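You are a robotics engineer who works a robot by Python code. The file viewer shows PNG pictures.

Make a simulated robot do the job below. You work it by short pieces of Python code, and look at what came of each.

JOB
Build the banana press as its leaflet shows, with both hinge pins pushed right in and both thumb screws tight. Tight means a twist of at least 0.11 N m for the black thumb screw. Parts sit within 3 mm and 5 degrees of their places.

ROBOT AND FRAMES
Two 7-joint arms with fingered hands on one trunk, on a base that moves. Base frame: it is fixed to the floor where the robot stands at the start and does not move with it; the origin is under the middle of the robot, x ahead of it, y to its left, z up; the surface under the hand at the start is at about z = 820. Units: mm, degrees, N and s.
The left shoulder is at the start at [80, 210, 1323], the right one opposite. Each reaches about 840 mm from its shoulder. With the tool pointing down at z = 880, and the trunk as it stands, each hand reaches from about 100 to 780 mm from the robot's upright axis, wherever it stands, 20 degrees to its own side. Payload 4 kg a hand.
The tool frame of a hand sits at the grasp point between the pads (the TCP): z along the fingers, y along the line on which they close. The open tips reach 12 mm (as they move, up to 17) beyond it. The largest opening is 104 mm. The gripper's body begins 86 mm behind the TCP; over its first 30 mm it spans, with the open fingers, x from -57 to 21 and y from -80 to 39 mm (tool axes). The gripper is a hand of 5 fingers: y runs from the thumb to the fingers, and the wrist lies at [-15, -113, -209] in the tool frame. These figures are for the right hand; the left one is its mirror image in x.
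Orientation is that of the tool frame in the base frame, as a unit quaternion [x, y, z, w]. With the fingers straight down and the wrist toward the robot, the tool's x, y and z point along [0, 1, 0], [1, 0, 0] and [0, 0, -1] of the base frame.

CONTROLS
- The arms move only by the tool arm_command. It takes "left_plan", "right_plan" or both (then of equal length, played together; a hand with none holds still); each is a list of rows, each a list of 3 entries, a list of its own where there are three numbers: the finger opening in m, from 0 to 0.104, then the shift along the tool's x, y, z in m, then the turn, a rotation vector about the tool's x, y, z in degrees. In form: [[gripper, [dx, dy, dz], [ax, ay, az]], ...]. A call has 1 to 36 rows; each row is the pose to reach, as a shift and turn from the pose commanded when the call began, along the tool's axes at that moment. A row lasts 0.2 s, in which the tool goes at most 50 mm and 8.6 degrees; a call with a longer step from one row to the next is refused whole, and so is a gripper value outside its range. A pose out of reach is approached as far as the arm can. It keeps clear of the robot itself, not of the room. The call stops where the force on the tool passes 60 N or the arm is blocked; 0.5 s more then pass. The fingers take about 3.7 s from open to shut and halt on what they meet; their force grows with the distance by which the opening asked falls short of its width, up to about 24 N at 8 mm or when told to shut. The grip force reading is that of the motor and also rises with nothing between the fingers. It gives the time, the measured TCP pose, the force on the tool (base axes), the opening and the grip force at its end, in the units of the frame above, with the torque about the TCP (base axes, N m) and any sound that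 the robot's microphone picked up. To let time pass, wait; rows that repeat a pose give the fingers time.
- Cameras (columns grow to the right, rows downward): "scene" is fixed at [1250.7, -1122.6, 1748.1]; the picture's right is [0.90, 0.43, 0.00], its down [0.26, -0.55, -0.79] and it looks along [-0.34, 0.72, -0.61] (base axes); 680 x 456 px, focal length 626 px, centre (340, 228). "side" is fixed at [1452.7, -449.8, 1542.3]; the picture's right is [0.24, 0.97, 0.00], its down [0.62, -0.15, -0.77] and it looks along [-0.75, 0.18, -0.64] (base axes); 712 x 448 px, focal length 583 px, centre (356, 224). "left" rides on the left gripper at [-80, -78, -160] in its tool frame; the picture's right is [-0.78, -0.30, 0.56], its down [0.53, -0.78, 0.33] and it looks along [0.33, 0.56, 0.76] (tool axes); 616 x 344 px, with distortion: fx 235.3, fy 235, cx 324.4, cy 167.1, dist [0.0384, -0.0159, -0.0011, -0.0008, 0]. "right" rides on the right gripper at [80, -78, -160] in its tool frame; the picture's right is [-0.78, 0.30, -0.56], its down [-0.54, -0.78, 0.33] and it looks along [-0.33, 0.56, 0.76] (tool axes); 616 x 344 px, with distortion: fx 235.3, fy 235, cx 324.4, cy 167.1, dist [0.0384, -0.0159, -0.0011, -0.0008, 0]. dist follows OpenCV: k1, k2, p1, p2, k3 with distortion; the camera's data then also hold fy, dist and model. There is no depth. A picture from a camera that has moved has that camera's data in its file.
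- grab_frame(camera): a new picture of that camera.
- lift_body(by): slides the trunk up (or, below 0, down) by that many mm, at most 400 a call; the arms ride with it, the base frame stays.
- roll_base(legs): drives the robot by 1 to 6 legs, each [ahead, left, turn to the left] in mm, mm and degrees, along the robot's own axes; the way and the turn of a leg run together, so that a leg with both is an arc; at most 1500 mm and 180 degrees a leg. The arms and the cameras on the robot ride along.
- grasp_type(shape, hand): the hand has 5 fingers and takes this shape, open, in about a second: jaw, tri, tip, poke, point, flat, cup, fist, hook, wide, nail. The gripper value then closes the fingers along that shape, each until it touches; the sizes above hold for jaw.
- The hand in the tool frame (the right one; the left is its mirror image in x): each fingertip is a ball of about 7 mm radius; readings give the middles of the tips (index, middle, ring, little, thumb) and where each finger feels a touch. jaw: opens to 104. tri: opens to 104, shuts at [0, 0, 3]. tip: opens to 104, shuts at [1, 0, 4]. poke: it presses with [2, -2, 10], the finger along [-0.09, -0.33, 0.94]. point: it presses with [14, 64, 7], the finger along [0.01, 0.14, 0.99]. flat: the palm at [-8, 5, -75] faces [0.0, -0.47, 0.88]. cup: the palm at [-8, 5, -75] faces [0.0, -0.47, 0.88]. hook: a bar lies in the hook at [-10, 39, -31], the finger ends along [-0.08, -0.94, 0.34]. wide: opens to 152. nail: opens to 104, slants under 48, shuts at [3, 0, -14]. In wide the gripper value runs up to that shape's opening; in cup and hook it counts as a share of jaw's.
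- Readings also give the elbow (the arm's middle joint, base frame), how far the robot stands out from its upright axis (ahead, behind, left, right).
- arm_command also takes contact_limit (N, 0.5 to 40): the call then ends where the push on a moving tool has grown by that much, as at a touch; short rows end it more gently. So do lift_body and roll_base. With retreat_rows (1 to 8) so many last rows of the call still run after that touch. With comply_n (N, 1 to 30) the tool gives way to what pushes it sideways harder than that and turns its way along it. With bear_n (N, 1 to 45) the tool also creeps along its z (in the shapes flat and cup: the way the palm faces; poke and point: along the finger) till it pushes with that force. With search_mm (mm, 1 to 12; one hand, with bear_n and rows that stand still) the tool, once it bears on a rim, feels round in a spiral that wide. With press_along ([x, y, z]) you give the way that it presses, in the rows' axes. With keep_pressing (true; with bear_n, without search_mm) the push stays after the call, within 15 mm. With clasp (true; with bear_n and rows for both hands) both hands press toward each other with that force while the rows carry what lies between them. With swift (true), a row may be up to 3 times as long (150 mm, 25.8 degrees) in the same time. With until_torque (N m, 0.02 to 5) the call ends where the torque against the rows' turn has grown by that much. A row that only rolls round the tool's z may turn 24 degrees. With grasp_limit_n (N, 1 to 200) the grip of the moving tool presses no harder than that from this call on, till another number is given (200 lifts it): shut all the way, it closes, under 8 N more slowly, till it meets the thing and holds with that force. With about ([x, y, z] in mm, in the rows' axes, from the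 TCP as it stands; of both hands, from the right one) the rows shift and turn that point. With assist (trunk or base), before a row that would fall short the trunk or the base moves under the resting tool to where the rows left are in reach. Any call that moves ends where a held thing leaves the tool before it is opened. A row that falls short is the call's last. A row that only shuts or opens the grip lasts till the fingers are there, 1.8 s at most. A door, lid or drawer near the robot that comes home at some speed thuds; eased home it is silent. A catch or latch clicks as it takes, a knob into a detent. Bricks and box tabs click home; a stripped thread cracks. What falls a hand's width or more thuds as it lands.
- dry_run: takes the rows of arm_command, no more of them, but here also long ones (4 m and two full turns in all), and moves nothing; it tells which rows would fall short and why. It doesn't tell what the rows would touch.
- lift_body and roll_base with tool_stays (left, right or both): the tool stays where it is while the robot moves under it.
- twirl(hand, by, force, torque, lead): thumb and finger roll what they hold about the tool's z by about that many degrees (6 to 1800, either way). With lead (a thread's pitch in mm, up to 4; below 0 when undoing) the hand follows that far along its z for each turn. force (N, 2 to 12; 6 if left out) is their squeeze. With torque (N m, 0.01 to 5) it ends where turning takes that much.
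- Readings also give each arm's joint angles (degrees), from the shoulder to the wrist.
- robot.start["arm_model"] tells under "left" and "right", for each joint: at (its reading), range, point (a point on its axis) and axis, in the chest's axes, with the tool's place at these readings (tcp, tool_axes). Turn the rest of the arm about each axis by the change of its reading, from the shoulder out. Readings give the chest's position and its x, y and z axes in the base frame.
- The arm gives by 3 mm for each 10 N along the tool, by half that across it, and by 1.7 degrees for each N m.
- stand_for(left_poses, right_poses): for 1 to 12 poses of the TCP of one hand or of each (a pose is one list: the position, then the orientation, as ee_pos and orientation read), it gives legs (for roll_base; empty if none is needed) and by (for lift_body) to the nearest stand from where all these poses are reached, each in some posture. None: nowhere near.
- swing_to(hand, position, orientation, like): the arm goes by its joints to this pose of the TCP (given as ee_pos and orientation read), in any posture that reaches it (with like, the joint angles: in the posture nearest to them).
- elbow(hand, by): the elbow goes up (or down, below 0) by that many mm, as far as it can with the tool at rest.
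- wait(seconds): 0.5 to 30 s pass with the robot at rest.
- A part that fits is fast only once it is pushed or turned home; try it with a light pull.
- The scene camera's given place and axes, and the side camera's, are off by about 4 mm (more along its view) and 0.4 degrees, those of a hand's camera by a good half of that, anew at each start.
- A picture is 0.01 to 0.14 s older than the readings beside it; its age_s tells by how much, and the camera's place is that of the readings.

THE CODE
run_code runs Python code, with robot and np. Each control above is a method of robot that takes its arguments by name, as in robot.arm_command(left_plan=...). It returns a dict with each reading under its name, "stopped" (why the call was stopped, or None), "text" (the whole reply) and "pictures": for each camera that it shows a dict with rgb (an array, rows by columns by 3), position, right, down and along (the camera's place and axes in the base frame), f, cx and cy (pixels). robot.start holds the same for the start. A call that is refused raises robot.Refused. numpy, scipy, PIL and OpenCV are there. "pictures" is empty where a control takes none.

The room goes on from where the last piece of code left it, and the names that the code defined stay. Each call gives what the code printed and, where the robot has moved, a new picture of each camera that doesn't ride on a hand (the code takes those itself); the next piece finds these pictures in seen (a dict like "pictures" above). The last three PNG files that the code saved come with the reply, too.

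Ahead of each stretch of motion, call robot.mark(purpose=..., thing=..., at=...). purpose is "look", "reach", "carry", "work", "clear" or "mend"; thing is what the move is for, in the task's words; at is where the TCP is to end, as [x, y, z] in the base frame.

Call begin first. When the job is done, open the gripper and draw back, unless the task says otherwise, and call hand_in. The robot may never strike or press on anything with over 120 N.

Request:
begin()

```text
The code runs in /workdir/runs/start0.
time: 0.0
left_ee_pos: [376.8, 201.7, 1093.9]
left_orientation: [0.707, 0.707, 0.0, 0.0]
left_wrist_force: [-0.3, -0.1, 0.2]
left_torque: [0.03, 0.02, 0.0]
left_opening: 103.8
left_grasp_force: 0.1
left_shape: jaw
left_fingertips: [[-5.6, 58.2, 3.6], [10.4, 59.1, 4.3], [28.6, 60.3, -0.1], [43.1, 56.9, -18.6], [0.5, -58.4, 1.8]]
left_joint angles: [-0.4, 15.4, 2.5, 136.9, 0.8, -115.3, -1.7]
left_elbow: [142.4, 205.7, 1028.2]
right_ee_pos: [468.4, -155.3, 1082.0]
right_orientation: [0.707, 0.707, -0.001, -0.001]
right_wrist_force: [0.1, -0.1, -0.3]
right_torque: [-0.01, 0.0, -0.04]
right_opening: 103.6
right_grasp_force: 0.1
right_shape: jaw
right_fingertips: [[6.1, 58.2, 2.9], [-10.9, 59.3, 4.4], [-28.6, 58.6, -0.3], [-43.2, 57.3, -18.8], [-0.4, -58.7, 2.0]]
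right_joint angles: [4.5, 25.6, -15.0, 117.4, -0.3, -105.8, 11.0]
right_elbow: [192.4, -223.8, 1043.1]
trunk travel left (down, up): [-698.0, 142.0]
robot x, y, heading: [-1.7, 1.7, -0.1]
stands out: [545.0, 270.0, 275.0, 279.0]
chest position: [2.8, 0.3, 1322.8]
chest axes: [[1.0, 0.0, -0.002], [0.0, 1.0, 0.0], [0.002, 0.0, 1.0]]
at 0 s; pictures: scene, side
```

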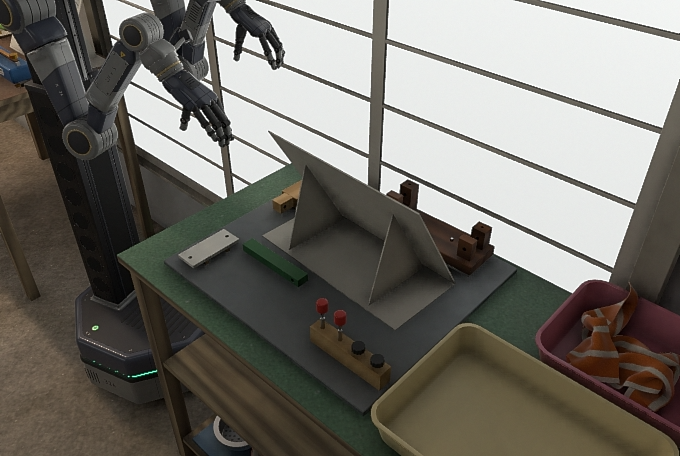

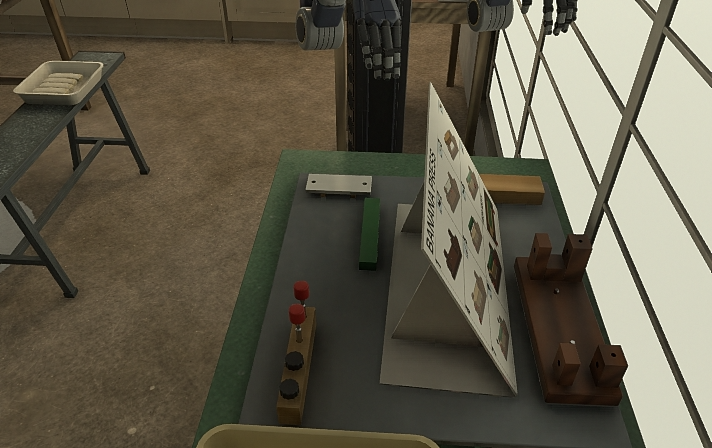

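```python
from PIL import Image
import cv2, json
print(robot.start.keys())
print(robot.start['arm_model'])
P={}
for c in ['left','right','scene','side']:
    r=robot.grab_frame(camera=c)
    P[c]=r['pictures'][c]
    print(c,{k:v for k,v in P[c].items() if k!='rgb'})
def save(img,name,s=2,box=None):
    im=Image.fromarray(np.asarray(img).astype(np.uint8))
    if box: im=im.crop(box)
    im=im.resize((int(im.width*s),int(im.height*s)),Image.LANCZOS); im.save(name)
save(P['left']['rgb'],'l.png');save(P['right']['rgb'],'r.png')
save(P['side']['rgb'],'s.png',4,(400,70,640,420))
```

```text
dict_keys(['stopped', 'text', 'time', 'left_ee_pos', 'left_orientation', 'left_wrist_force', 'left_torque', 'left_opening', 'left_grasp_force', 'left_shape', 'left_fingertips', 'left_joint angles', 'left_elbow', 'right_ee_pos', 'right_orientation', 'right_wrist_force', 'right_torque', 'right_opening', 'right_grasp_force', 'right_shape', 'right_fingertips', 'right_joint angles', 'right_elbow', 'trunk travel left (down, up)', 'robot x, y, heading', 'stands out', 'chest position', 'chest axes', 'pictures', 'arm_model'])
{'left': {'at': [-0.39, 15.4, 2.5, 136.94, 0.76, -115.27, -1.68], 'range': [[-107.0, 107.0], [-66.0, 124.0], [-147.0, 147.0], [2.0, 147.0], [-164.0, 164.0], [-115.0, 115.0], [-172.0, 172.0]], 'point': [[77.2, 209.9, 70.3], [77.4, 209.9, 0.3], [101.4, 209.8, -86.5], [138.3, 208.7, -294.2], [165.0, 210.7, -199.8], [259.2, 216.1, -19.0], [301.5, 216.1, -74.7]], 'axis': [[-0.002, 0.0, 1.0], [-0.0068, -1.0, -0.0001], [-0.2674, 0.0018, 0.9636], [0.0352, -0.9993, 0.0116], [-0.4621, -0.0265, -0.8864], [0.0233, -0.9996, 0.0178], [-0.6044, 0.0, 0.7967]], 'slides': [False, False, False, False, False, False, False], 'tcp': [373.4, 201.1, -227.8], 'tool_axes': [[0.0001, 1.0, 0.0], [1.0, -0.0001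, 0.0032], [0.0032, 0.0, -1.0]]}, 'right': {'at': [4.54, 25.62, -15.04, 117.45, -0.31, -105.78, 11.0], 'range': [[-107.0, 107.0], [-66.0, 124.0], [-147.0, 147.0], [2.0, 147.0], [-164.0, 164.0], [-115.0, 115.0], [-172.0, 172.0]], 'point': [[77.2, -210.1, 70.2], [77.4, -210.1, 0.2], [116.3, -213.1, -80.8], [189.4, -224.1, -278.4], [230.1, -207.6, -190.7], [350.1, -170.0, -30.1], [392.4, -170.0, -85.9]], 'axis': [[0.002, 0.0, -1.0], [-0.0791, -0.9969, -0.0002], [0.4328, -0.0342, -0.9009], [0.1567, -0.9812, 0.1125], [0.5883, 0.1842, 0.7874], [0.1524, -0.9815, 0.1157], [0.6041, -0.0001, -0.7969]], 'slides': [False, False, False, False, False, False, False], 'tcp': [464.2, -155.0, -239.0], 'tool_axes': [[-0.0003, 1.0, -0.0004], [1.0, 0.0003, 0.0029], [0.0029, -0.0004, -1.0]]}}
left {'position': array([ 298.8,  120.1, 1252.6]), 'right': array([-0.2962, -0.7767, -0.5558]), 'down': array([-0.7772,  0.5343, -0.3324]), 'along': array([ 0.5551,  0.3335, -0.762 ]), 'f': 235.3, 'cx': 324.4, 'cy': 167.1, 'fy': 235.0, 'dist': array([ 0.0384, -0.0159, -0.0011, -0.0008,  0.    ]), 'model': 'radial', 'age_s': 0.045}
right {'position': array([ 390.2,  -74.6, 1241.2]), 'right': array([ 0.2965, -0.7756,  0.5573]), 'down': array([-0.7776, -0.5348, -0.3306]), 'along': array([ 0.5544, -0.3353, -0.7617]), 'f': 235.3, 'cx': 324.4, 'cy': 167.1, 'fy': 235.0, 'dist': array([ 0.0384, -0.0159, -0.0011, -0.0008,  0.    ]), 'model': 'radial', 'age_s': 0.027}
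scene {'position': array([ 1250.7, -1122.6,  1748.1]), 'right': array([0.9031, 0.4293, 0.    ]), 'down': array([ 0.2615, -0.5501, -0.7931]), 'along': array([-0.3405,  0.7163, -0.6091]), 'f': 626.4, 'cx': 340.0, 'cy': 228.0, 'age_s': 0.069}
side {'position': array([1452.7, -449.8, 1542.3]), 'right': array([0.239, 0.971, 0.   ]), 'down': array([ 0.6215, -0.153 , -0.7683]), 'along': array([-0.7461,  0.1836, -0.64  ]), 'f': 583.4, 'cx': 356.0, 'cy': 224.0, 'age_s': 0.068}
at 0 s; pictures: l.png, r.png, s.png
```

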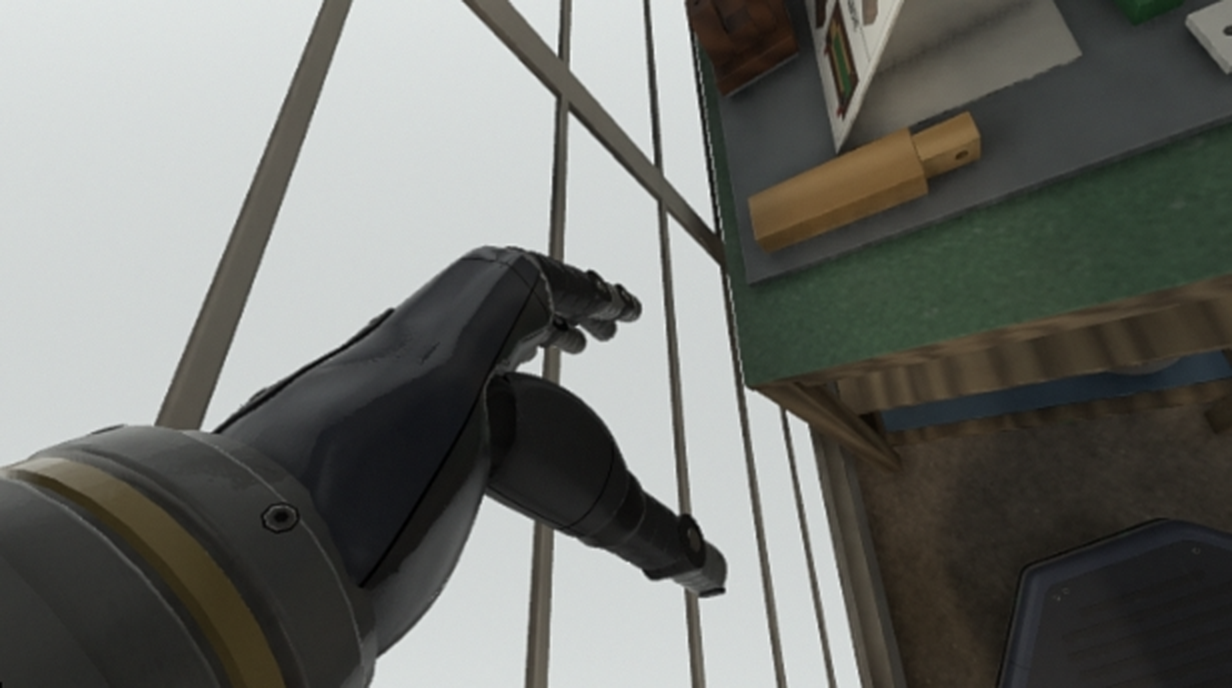

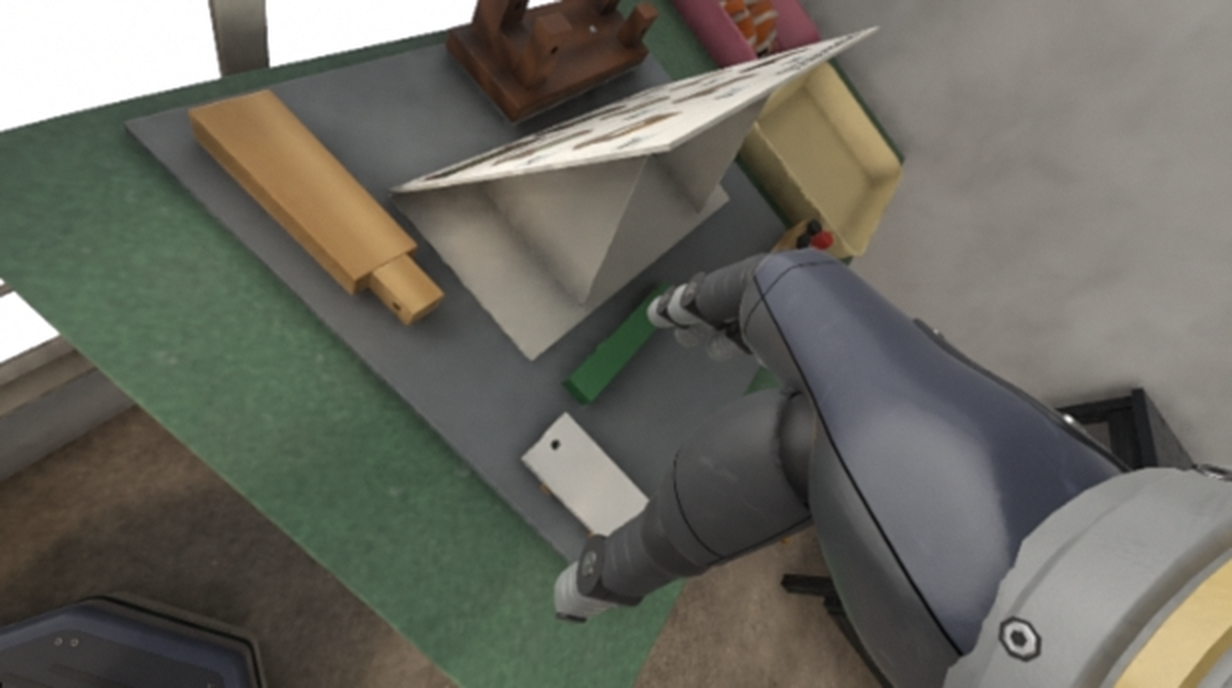

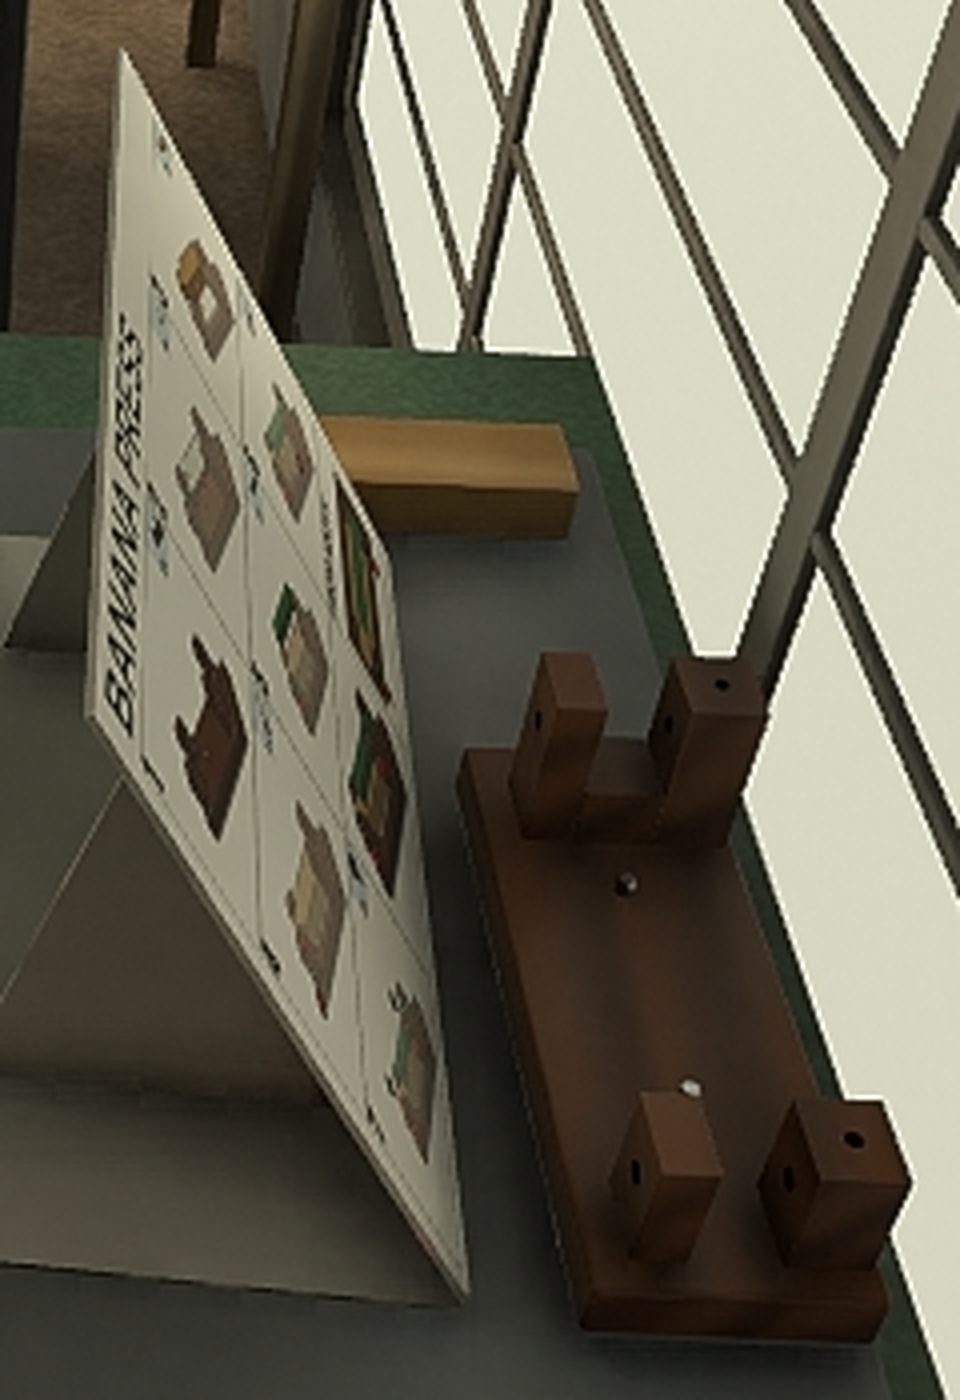

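```python
from scipy.spatial.transform import Rotation as Rot
def grab(c,n=1):
    ps=[robot.grab_frame(camera=c)['pictures'][c] for i in range(n)]
    p=dict(ps[-1]); p['rgb']=np.mean([np.asarray(q['rgb'],float) for q in ps],0); return p
def ray(p,u,v):
    if 'dist' in p and p['dist'] is not None:
        K=np.array([[p['f'],0,p['cx']],[0,p['fy'],p['cy']],[0,0,1]])
        x,y=cv2.undistortPoints(np.array([[[u,v]]],float),K,np.array(p['dist'],float))[0,0]
    else: x,y=(u-p['cx'])/p['f'],(v-p['cy'])/p['f']
    d=np.array(p['along'])+x*np.array(p['right'])+y*np.array(p['down'])
    return np.array(p['position'],float),d/np.linalg.norm(d)
def onz(p,u,v,z):
    o,d=ray(p,u,v); return o+d*(z-o[2])/d[2]
def proj(p,X):
    X=np.atleast_2d(np.array(X,float))-p['position']
    x=X@p['right']/(X@p['along']); y=X@p['down']/(X@p['along'])
    if 'dist' in p:
        k1,k2,p1,p2,k3=p['dist']; r2=x*x+y*y; k=1+k1*r2+k2*r2*r2+k3*r2**3
        x,y=x*k+2*p1*x*y+p2*(r2+2*x*x), y*k+p1*(r2+2*y*y)+2*p2*x*y
    return np.stack([p['cx']+p['f']*x,p['cy']+p.get('fy',p['f'])*y],1)
def tri(*obs):
    A=np.zeros((3,3));b=np.zeros(3);rs=[]
    for p,u,v in obs:
        o,d=ray(p,u,v);M=np.eye(3)-np.outer(d,d);A+=M;b+=M@o;rs.append((o,M))
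    X=np.linalg.solve(A,b)
    return X.round(1),[round(float(np.linalg.norm(M@(X-o))),1) for o,M in rs]
P0={c:grab(c,12) for c in ['left','right','scene','side']}
src=np.float32([[400+92/4,70+714/4],[400+123/4,70+50/4],[400+389/4,70+560/4],[400+467/4,70+1297/4]])-0.5
W,H=1500,1200
M=cv2.getPerspectiveTransform(src,np.float32([[0,0],[W,0],[W,H],[0,H]]))
save(np.clip(cv2.warpPerspective(P0['side']['rgb'],M,(W,H),flags=cv2.INTER_CUBIC)*1.5,0,255),'leaf.png',1)
save(np.clip(P0['scene']['rgb']*1.5,0,255),'sc.png',4,(160,120,530,420))
save(np.clip(P0['side']['rgb']*1.5,0,255),'sd.png',4,(260,150,650,440))
```

```text
at 0 s; pictures: leaf.png, sc.png, sd.png
```

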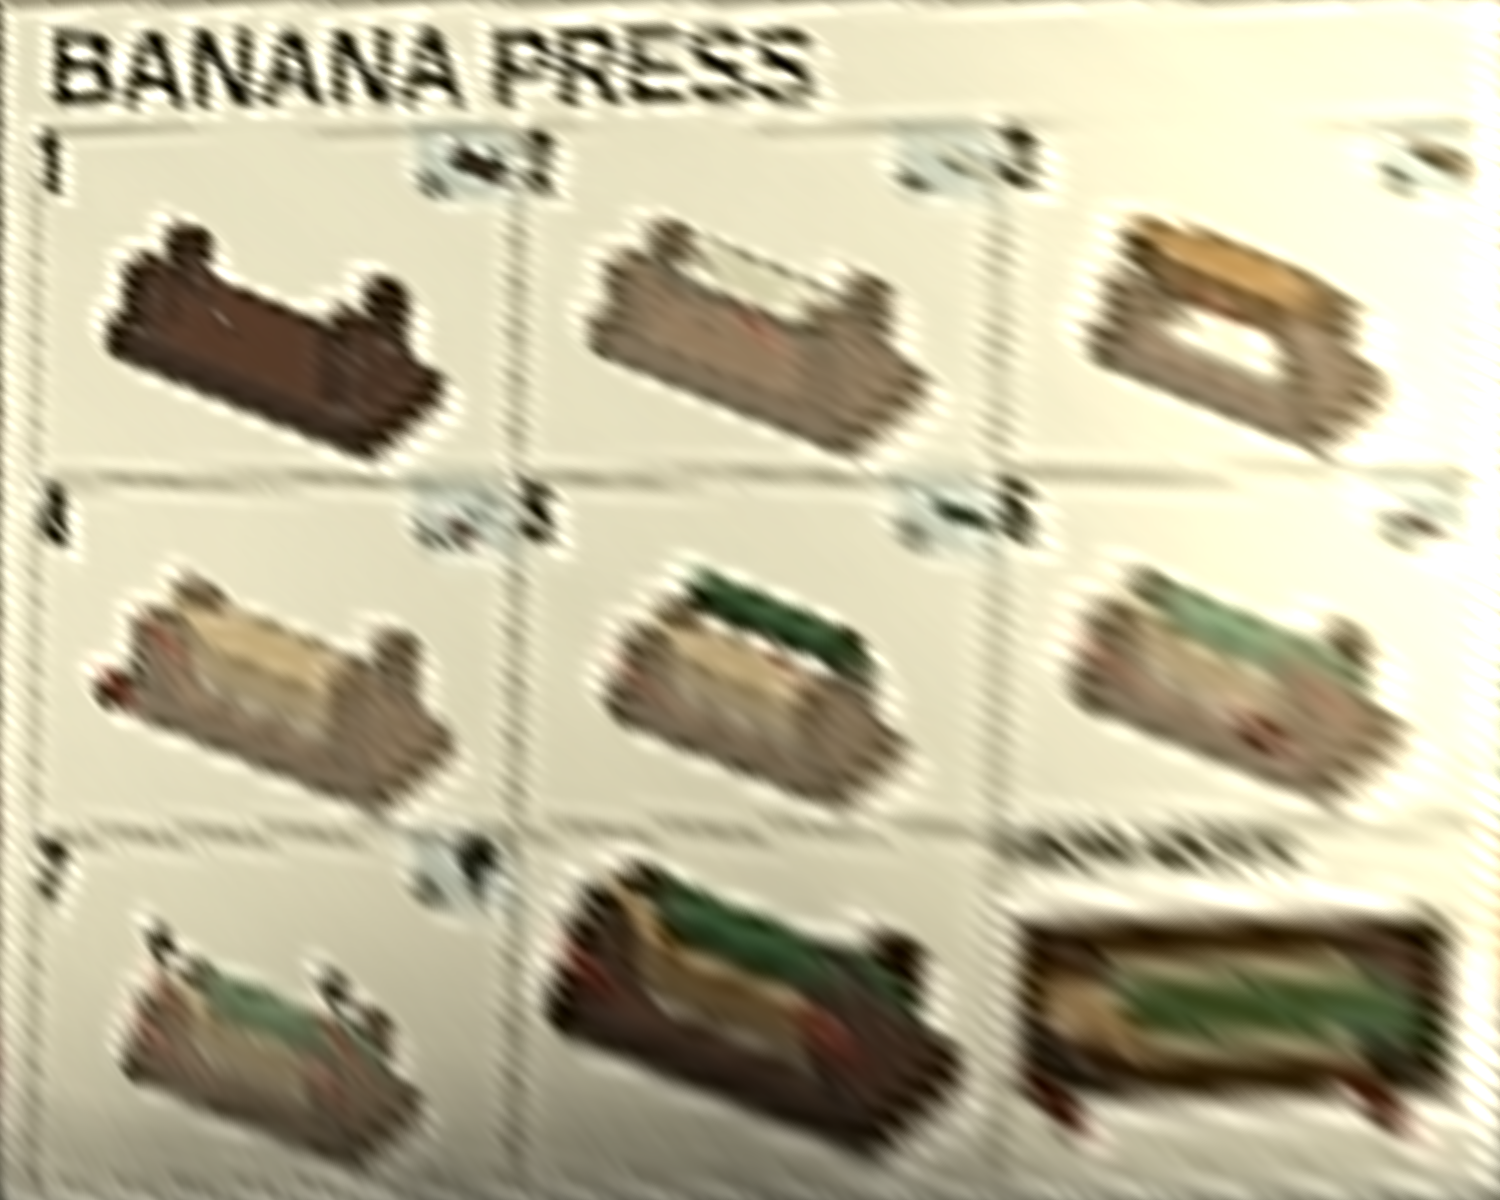

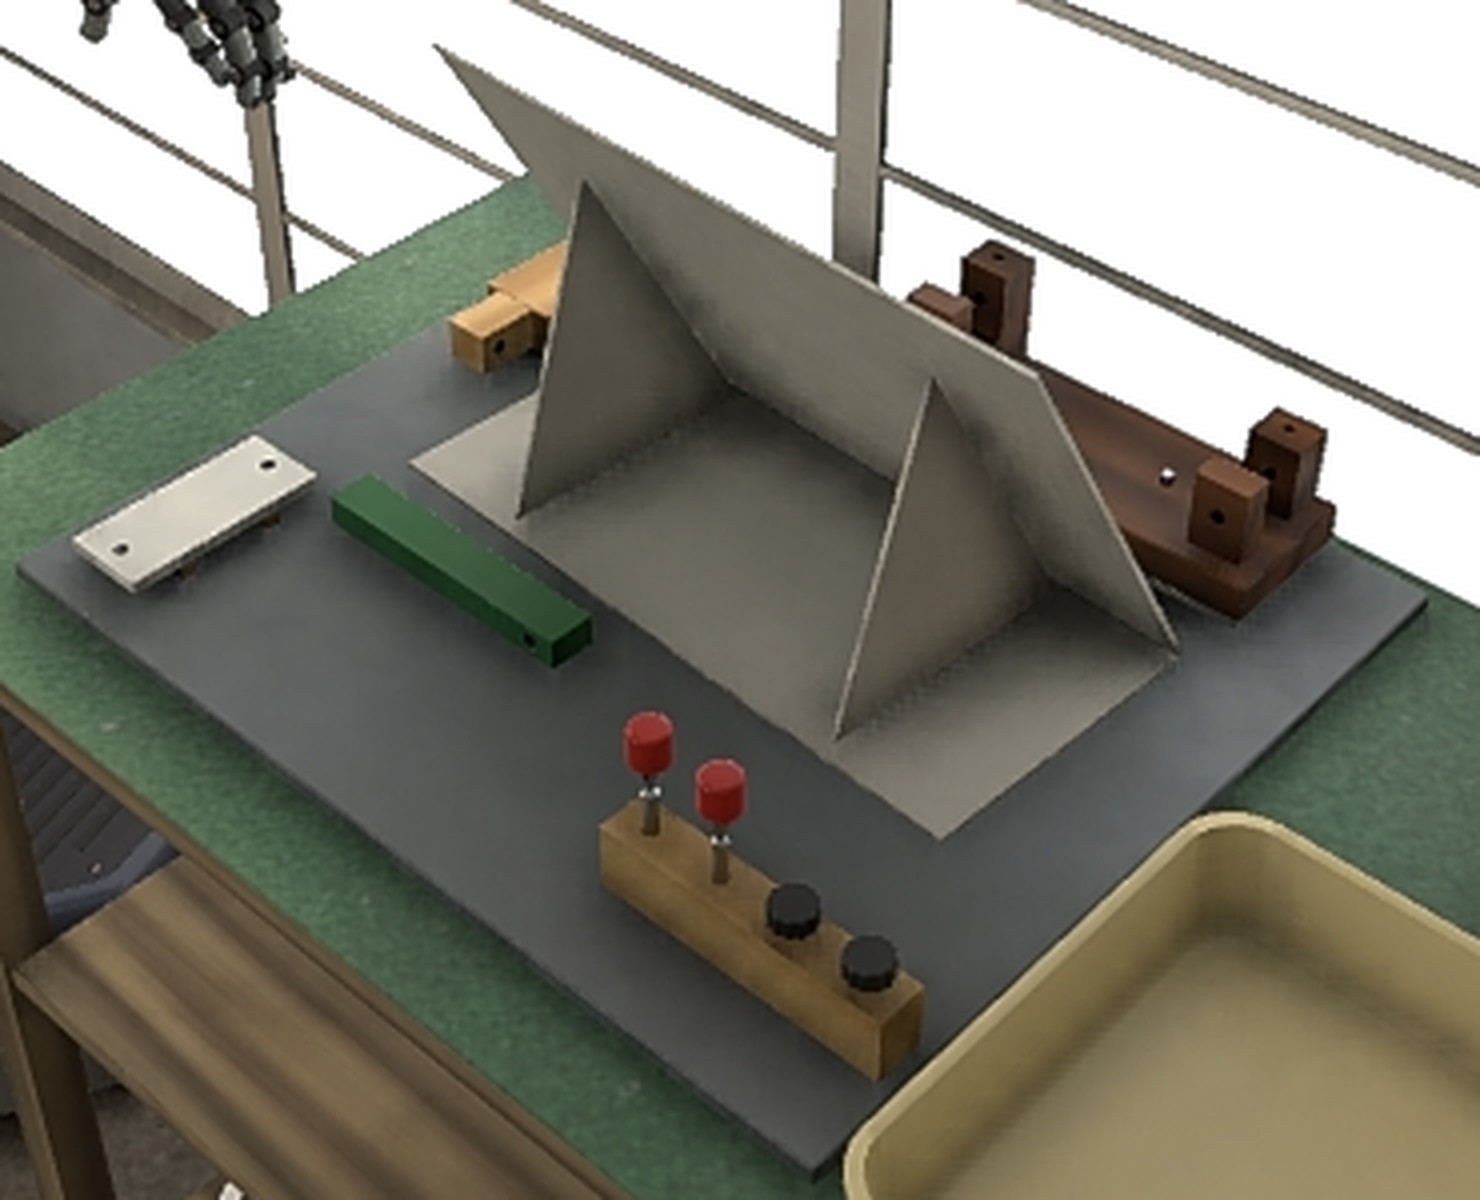

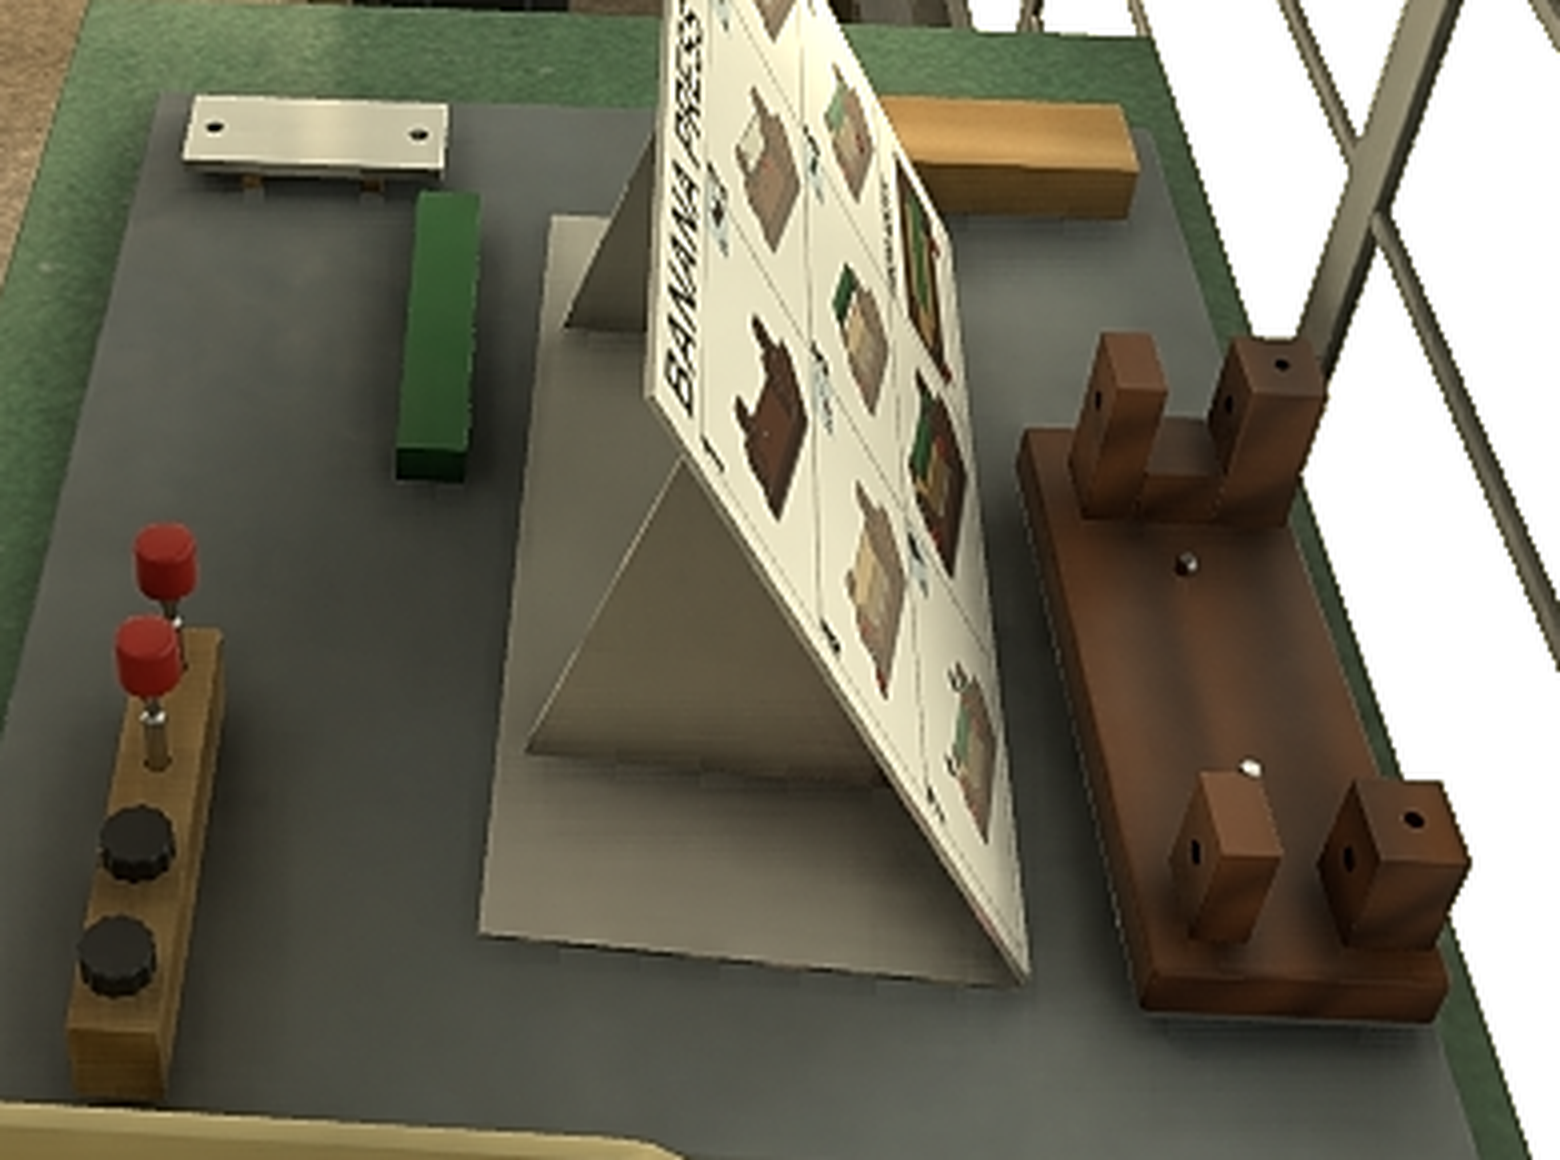

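```python
SC,SD,L0,R0=P0['scene'],P0['side'],P0['left'],P0['right']
sc=lambda x,y:(SC,160+x/4,120+y/4)
sd=lambda x,y:(SD,260+x/4,150+y/4)
rr=lambda x,y:(R0,x/2-.5,y/2-.5)
ll=lambda x,y:(L0,x/2-.5,y/2-.5)
pts={
'plate hole R':[sc(121,549),sd(214,127)],
'plate hole L':[sc(268,465),sd(419,134),rr(555,444)],
'plate c1 (near,R)':[sc(74,541),sd(194,96)],
'plate c2 (far,R)':[sc(134,583),sd(183,160)],
'plate c3 (far,L)':[sc(316,474),sd(445,169),rr(567,412)],
'plate c4 (near,L)':[sc(256,436),sd(448,104),rr(522,459)],
'green nearR':[sc(332,497),sd(417,192)],
'green nearL':[sc(369,474),sd(481,194)],
'green farR':[sc(553,641),sd(396,447)],
'green farL':[sc(592,615),sd(467,450)],
'green farR bot':[sc(553,668),sd(397,479)],
'pin1 top':[sc(648,727),sd(164,541)],
'pin2 top':[sc(720,775),sd(146,636)],
'pin2 hole':[sc(720,880),sd(158,765)],
'screw1':[sc(793,903),sd(136,835)],
'screw2':[sc(869,955),sd(116,948)],
'rack farR top':[sc(882,1019),sd(67,1027)],
'rack farL top':[sc(924,985),sd(162,1032)],
'rack farR bot':[sc(879,1080),sd(76,1097)],
'leaf top far':[sc(1038,374),sd(650,398),rr(877,28)],
'leaf top near':[sc(434,44),(SD,400+123/4,70+50/4),rr(668,148)],
'leaf bot far':[sc(1178,655),sd(1026,982)],
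'leaf bot near':[sd(950,240),rr(391,190),ll(838,152)],
'foot farR':[sc(941,838),sd(479,933)],
'foot nearR':[sc(410,462),sd(552,215),rr(532,359),ll(1081,55)],
'screwhole near':[sc(998,257),sd(1282,365)],
'screwhole far':[sc(1289,429),sd(1414,820)],
'pinhole far':[sc(1217,517),sd(1196,852)],
'pinhole far inner':[sc(1270,473),sd(1349,858)],
'pinhole near inner':[sc(981,300),sd(1229,404)],
'dowel far':[sc(1167,474),sd(1251,768)],
'base farR top':[sc(1243,590),sd(1152,977)],
'base farR bot':[sc(1240,619),sd(1142,1010)],
'base farL top':[sc(1336,508),sd(1448,990)],
'mat nearR':[sc(18,566),sd(161,92)],
'wood L near top':[sd(1121,104),rr(189,110),ll(757,240)],
'wood L far top':[sd(1139,171),rr(268,89),ll(749,197)],
'wood tongue near':[sc(450,319),rr(408,318),ll(981,137)],
'wood tongue far':[sc(484,338),rr(444,295),ll(969,112)],
}
for k,v in pts.items(): print(k,*tri(*v))
```

```text
plate hole R [ 491.7 -302.6  847.4] [0.3, 0.3]
plate hole L [ 521.4 -201.6  845.6] [0.8, 1.2, 0.8]
plate c1 (near,R) [ 463.6 -307.9  847.8] [0.9, 0.9]
plate c2 (far,R) [ 515.  -322.7  846.8] [0.3, 0.3]
plate c3 (far,L) [ 552.6 -197.8  846.3] [0.4, 0.8, 0.6]
plate c4 (near,L) [ 497.9 -180.4  844.4] [1.3, 1.1, 0.4]
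green nearR [ 576.3 -217.8  852.4] [0.7, 0.7]
green nearL [ 581.2 -186.7  848.8] [1.0, 1.0]
green farR [ 748.  -271.1  852.4] [0.1, 0.1]
green farL [ 755.6 -241.7  850.5] [0.5, 0.5]
green farR bot [ 746.6 -270.3  831.7] [0.2, 0.2]
pin1 top [ 864.  -386.2  938.9] [0.1, 0.1]
pin2 top [ 907.1 -399.8  938.9] [0.0, 0.0]
pin2 hole [ 907.2 -400.   869.9] [0.1, 0.1]
screw1 [ 950.4 -413.7  888.6] [0.1, 0.1]
screw2 [ 993.4 -427.2  888.6] [0.4, 0.4]
rack farR top [1008.6 -446.6  873.8] [0.8, 0.8]
rack farL top [1016.2 -417.1  869.9] [0.1, 0.1]
rack farR bot [1009.  -447.2  832.9] [0.7, 0.7]
leaf top far [ 994.9 -258.3 1096.4] [0.1, 1.1, 1.0]
leaf top near [ 599.9 -110.9 1095. ] [0.7, 1.1, 0.6]
leaf bot far [1045.4 -117.6  832.7] [0.5, 0.5]
leaf bot near [655.7  30.7 837.1] [1.0, 1.5, 2.4]
foot farR [ 980.1 -298.5  833.9] [0.2, 0.2]
foot nearR [ 587.2 -149.   832.9] [2.1, 2.5, 1.0, 5.3]
screwhole near [870.7  56.3 935. ] [0.4, 0.4]
screwhole far [ 1.0636e+03 -1.0000e+00  9.1090e+02] [0.3, 0.3]
pinhole far [1044.5  -65.2  889.3] [0.3, 0.3]
pinhole far inner [1060.1  -17.1  890.5] [0.5, 0.5]
pinhole near inner [867.3  40.4 914. ] [1.0, 1.0]
dowel far [1003.3  -15.7  869.4] [0.4, 0.4]
base farR top [1069.8  -88.9  863.6] [1.1, 1.1]
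base farR bot [1070.3  -88.4  843.4] [0.4, 0.4]
base farL top [1095.9    8.1  858.3] [0.6, 0.6]
mat nearR [ 430.7 -321.1  829. ] [2.0, 2.0]
wood L near top [602.4 143.  863.1] [0.4, 1.6, 1.8]
wood L far top [654.8 126.8 862.6] [1.8, 2.1, 2.6]
wood tongue near [554.1 -45.1 860.2] [0.9, 4.4, 5.0]
wood tongue far [584.3 -55.  860.4] [0.8, 2.4, 3.2]
at 0 s; pictures: none, as the robot has not moved
```

```python
save(SC['rgb'],'a.png',2.4);save(SD['rgb'],'b.png',2.4);save(np.clip(L0['rgb']*1.3,0,255),'c.png',2.6)
```

```text
at 0 s; pictures: a.png, b.png, c.png
```

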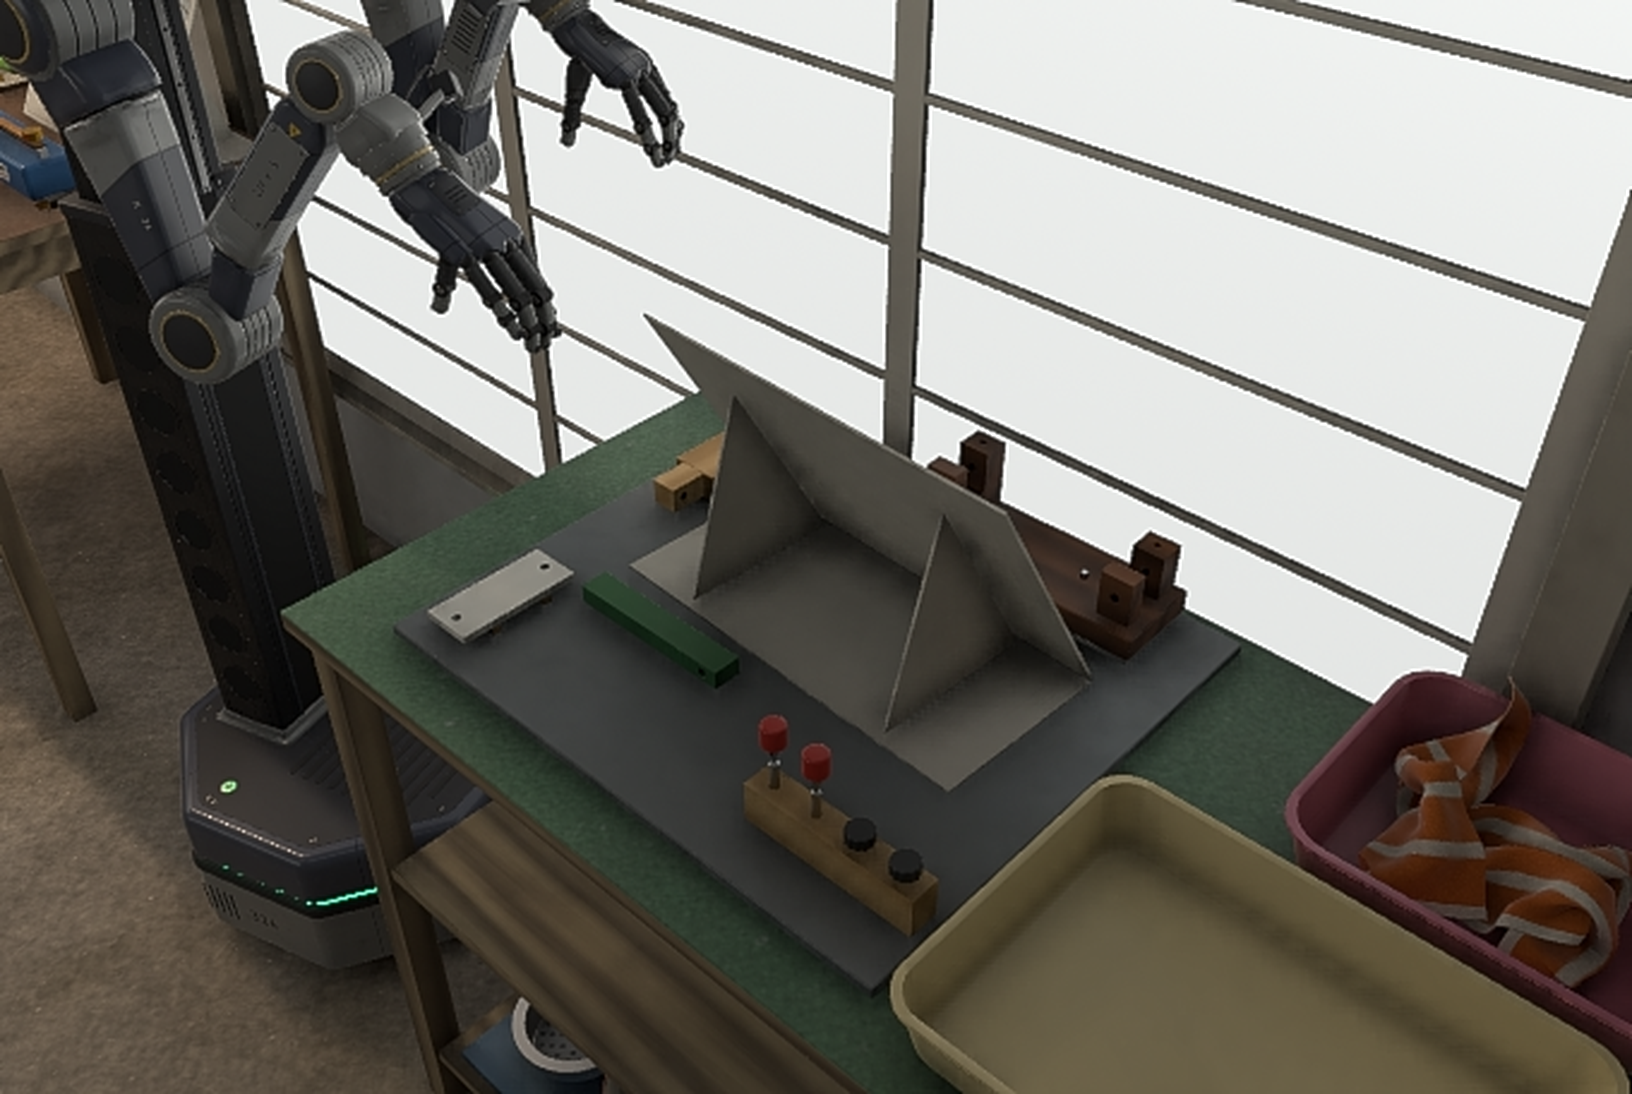

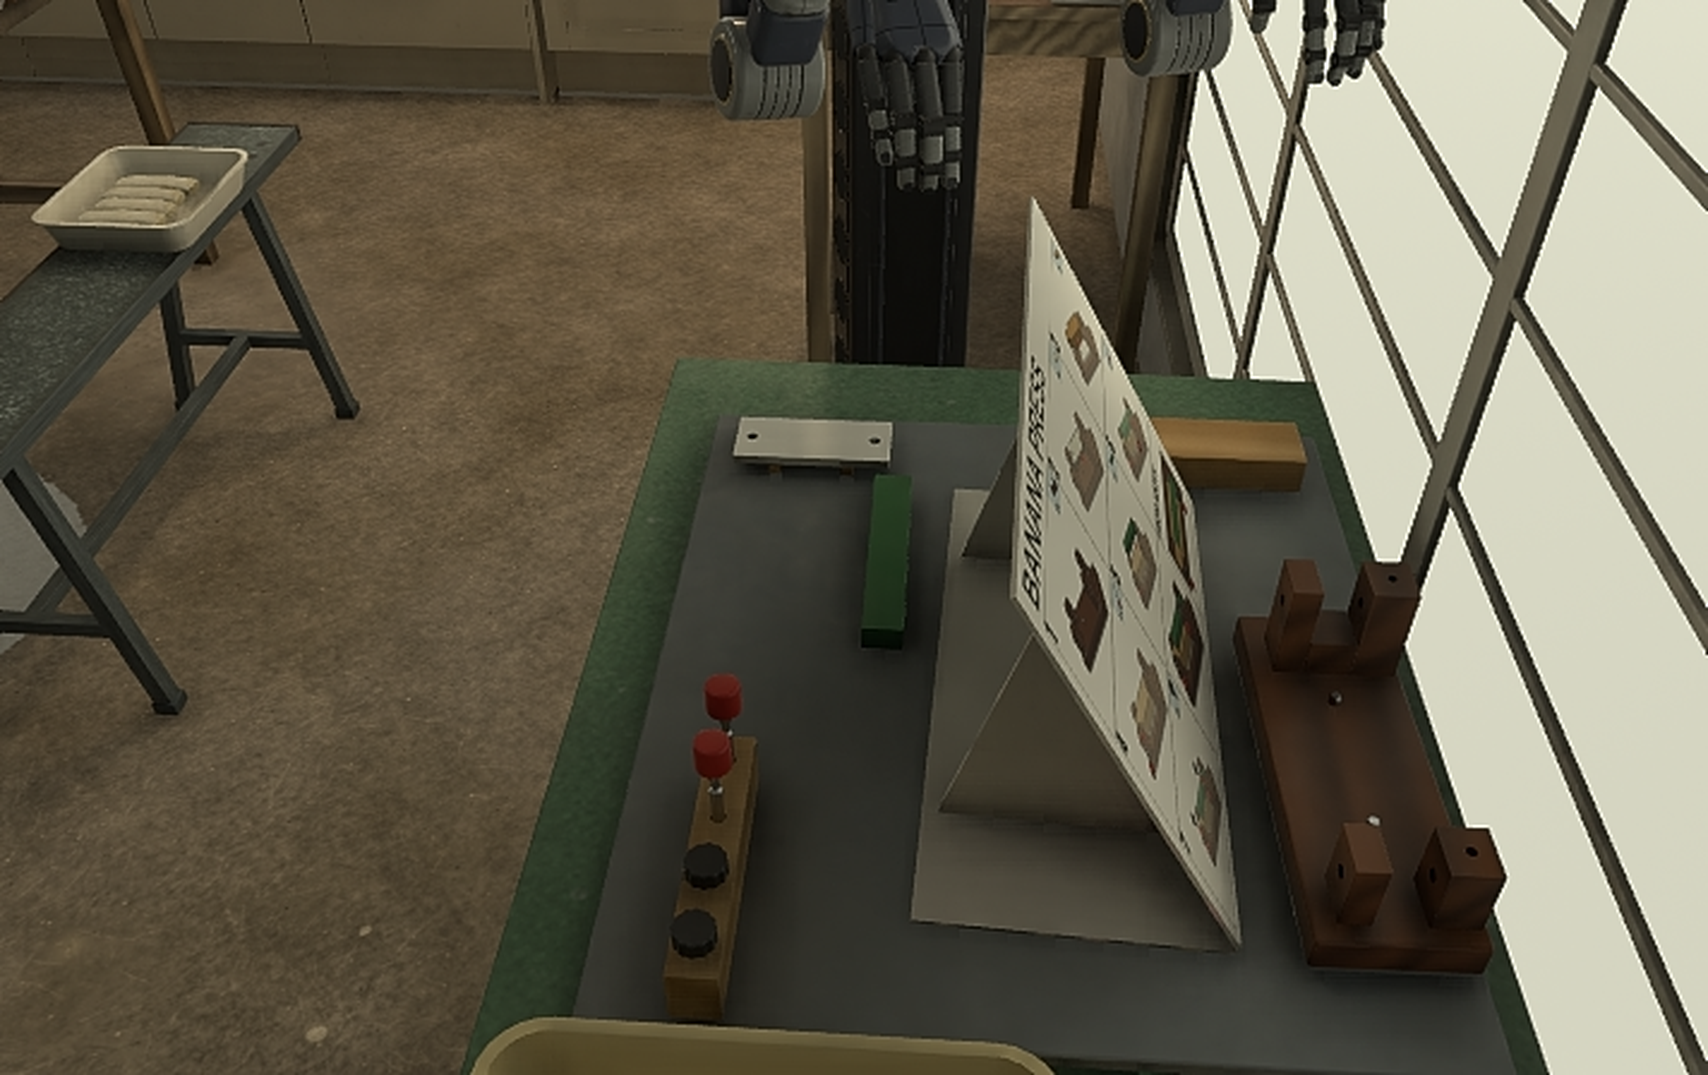

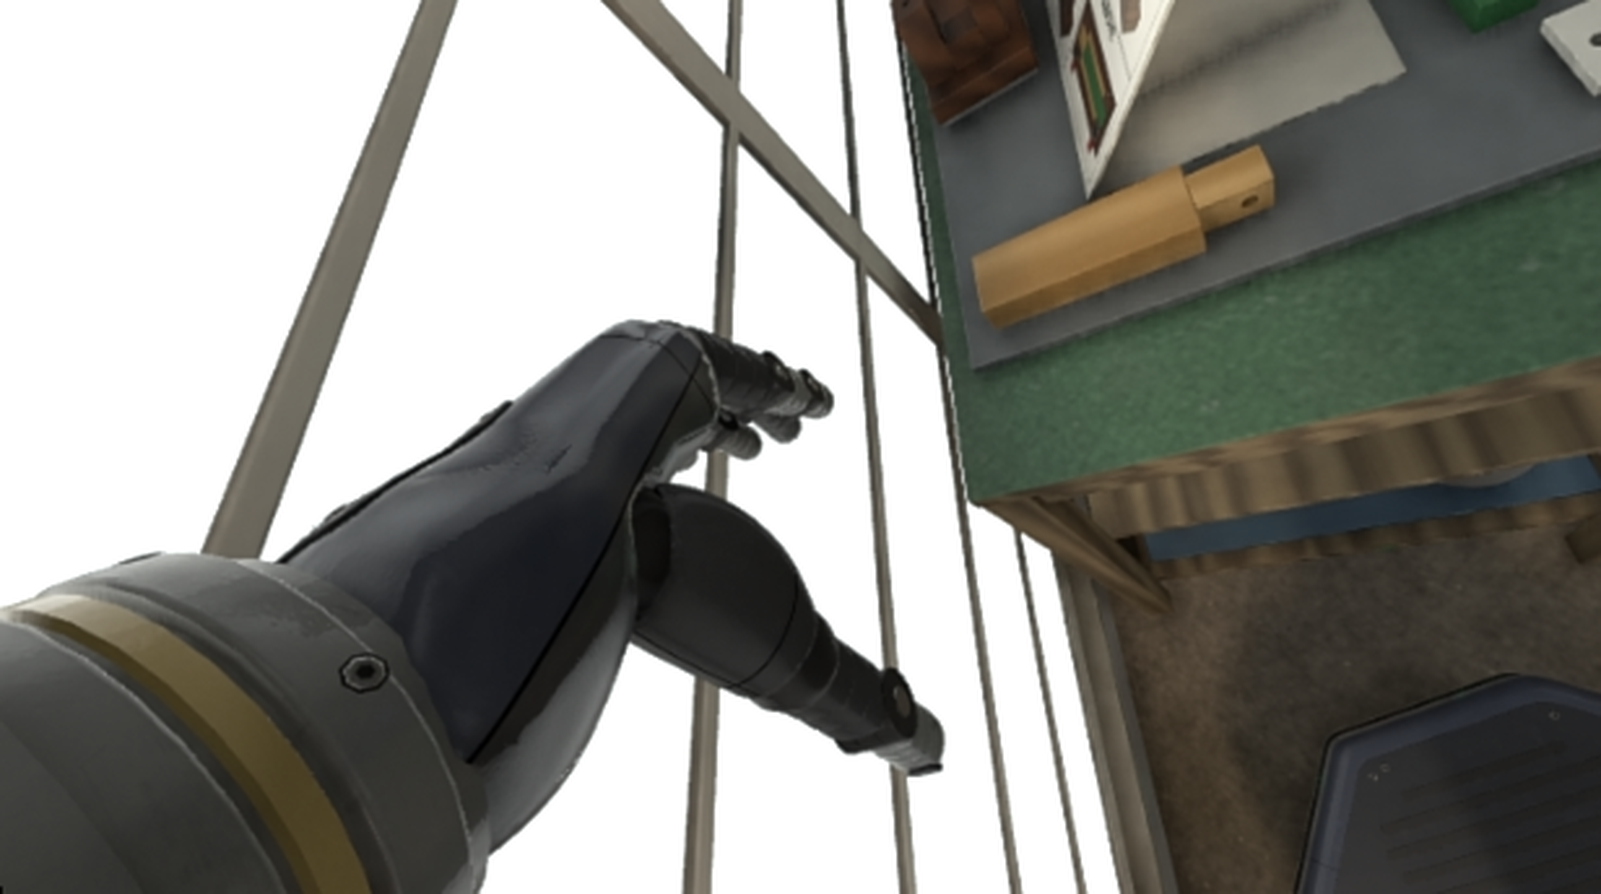

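```python
a=lambda x,y:(SC,x/2.4,y/2.4); b=lambda x,y:(SD,x/2.4,y/2.4); c=lambda x,y:(L0,x/2.6-.5,y/2.6-.5)
TH=np.radians(-16.5)
U=np.array([np.cos(TH),np.sin(TH),0]);V=np.array([-np.sin(TH),np.cos(TH),0]);Z=np.array([0,0,1.])
RW=np.stack([U,V,Z],1)
w=lambda X:(np.array(X)@RW).round(1)
B=lambda x:RW@np.array(x,float)
for A_ in [(930,99),(920,256),(913,389)]:
    for B_ in [(1600,70),(1519,305),(1454,490)]:
        X,e=tri(a(*A_),b(*B_)); print(A_,B_,X,w(X),e, (proj(L0,X)*2.6).round())
for k,v in {'tab nearR':[a(282,611),b(678,359)],'tab nearL':[b(1312,382),c(970,502)],'mat nearL':[c(973,366),rr(124,122),sd(1146,129)]}.items():
    X,e=tri(*v);print(k,X,w(X),e)
print('mat farL',w(onz(*a(1240,648),832)),'mat farR',w(onz(*a(874,988),832)))
print('base front corner',onz(*c(1330,740),300),onz(*c(1520,672),300))
print('leg',w(onz(*c(1165,610),0)), 'wall floor', w(onz(*c(1110,600),0)),w(onz(*c(1172,890),0)))
for k,v in pts.items(): print(k,w(tri(*v)[0]))
```

```text
(930, 99) (1600, 70) [ 746.6  192.2 1213.1] [ 661.3  396.3 1213.1] [1.6, 1.6] [[ 497. -180.]]
(930, 99) (1519, 305) [ 794.3  134.9 1167.4] [ 723.3  354.9 1167.4] [70.5, 70.5] [[ 641. -200.]]
(930, 99) (1454, 490) [ 900.7  -11.8 1198.4] [ 867.   244.5 1198.4] [122.2, 122.2] [[ 758. -527.]]
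(920, 256) (1600, 70) [ 789.   116.3 1170.3] [ 723.5  335.6 1170.3] [74.2, 74.2] [[ 661. -235.]]
(920, 256) (1519, 305) [ 741.5  197.4 1045. ] [ 654.9  399.9 1045. ] [2.0, 2.0] [[734.  98.]]
(920, 256) (1454, 490) [ 797.5  128.7 1020.7] [ 728.1  349.9 1020.7] [63.5, 63.5] [[808.  18.]]
(913, 389) (1600, 70) [ 876.   -21.1 1180.4] [ 845.9  228.6 1180.4] [131.0, 131.0] [[ 803. -504.]]
(913, 389) (1519, 305) [763.6 150.3 996.6] [689.5 361.  996.6] [70.0, 70.0] [[818.  87.]]
(913, 389) (1454, 490) [740.3 198.  883.4] [653.6 400.1 883.4] [0.9, 0.9] [[859. 236.]]
tab nearR [ 311.6 -342.   819.5] [ 395.9 -239.4  819.5] [0.2, 0.2]
tab nearL [492.3 228.  819.9] [407.3 358.4 819.9] [2.6, 2.6]
mat nearL [585.7 174.3 831.8] [512.1 333.5 831.8] [3.6, 3.0, 2.1]
mat farL [1113.   313.7  832. ] mat farR [1102.4 -195.4  832. ]
base front corner [259.31980049 113.01692175 300.        ] [259.6877192  -74.37655003 300.        ]
leg [417.7 342.4   0. ] wall floor [448.5 428.    0. ] [  9.6 445.8   0. ]
plate hole R [ 557.4 -150.5  847.4]
plate hole L [557.2 -45.2 845.6]
plate c1 (near,R) [ 532.  -163.6  847.8]
plate c2 (far,R) [ 585.4 -163.1  846.8]
plate c3 (far,L) [586.  -32.7 846.3]
plate c4 (near,L) [528.6 -31.6 844.4]
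green nearR [614.4 -45.2 852.4]
green nearL [610.3 -13.9 848.8]
green farR [794.2 -47.5 852.4]
green farL [793.1 -17.1 850.5]
green farR bot [792.6 -47.1 831.7]
pin1 top [ 938.1 -124.9  938.9]
pin2 top [ 983.3 -125.7  938.9]
pin2 hole [ 983.4 -125.9  869.9]
screw1 [1028.8 -126.7  888.6]
screw2 [1073.8 -127.5  888.6]
rack farR top [1093.9 -141.8  873.8]
rack farL top [1092.8 -111.3  869.9]
rack farR bot [1094.5 -142.2  832.9]
leaf top far [1027.3   34.9 1096.4]
leaf top near [ 606.7   64.  1095. ]
leaf bot far [1035.8  184.2  832.7]
leaf bot near [620.  215.7 837.1]
foot farR [1024.5   -7.8  833.9]
foot nearR [605.3  23.9 832.9]
screwhole near [818.9 301.3 935. ]
screwhole far [1020.1  301.1  910.9]
pinhole far [1020.   234.1  889.3]
pinhole far inner [1021.3  284.7  890.5]
pinhole near inner [820.1 285.1 914. ]
dowel far [966.4 269.9 869.4]
base farR top [1051.   218.6  863.6]
base farR bot [1051.3  219.2  843.4]
base farL top [1048.5  319.   858.3]
mat nearR [ 504.2 -185.6  829. ]
wood L near top [537.  308.2 863.1]
wood L far top [591.8 307.6 862.6]
wood tongue near [544.1 114.1 860.2]
wood tongue far [575.9 113.2 860.4]
at 0 s; pictures: none, as the robot has not moved
```

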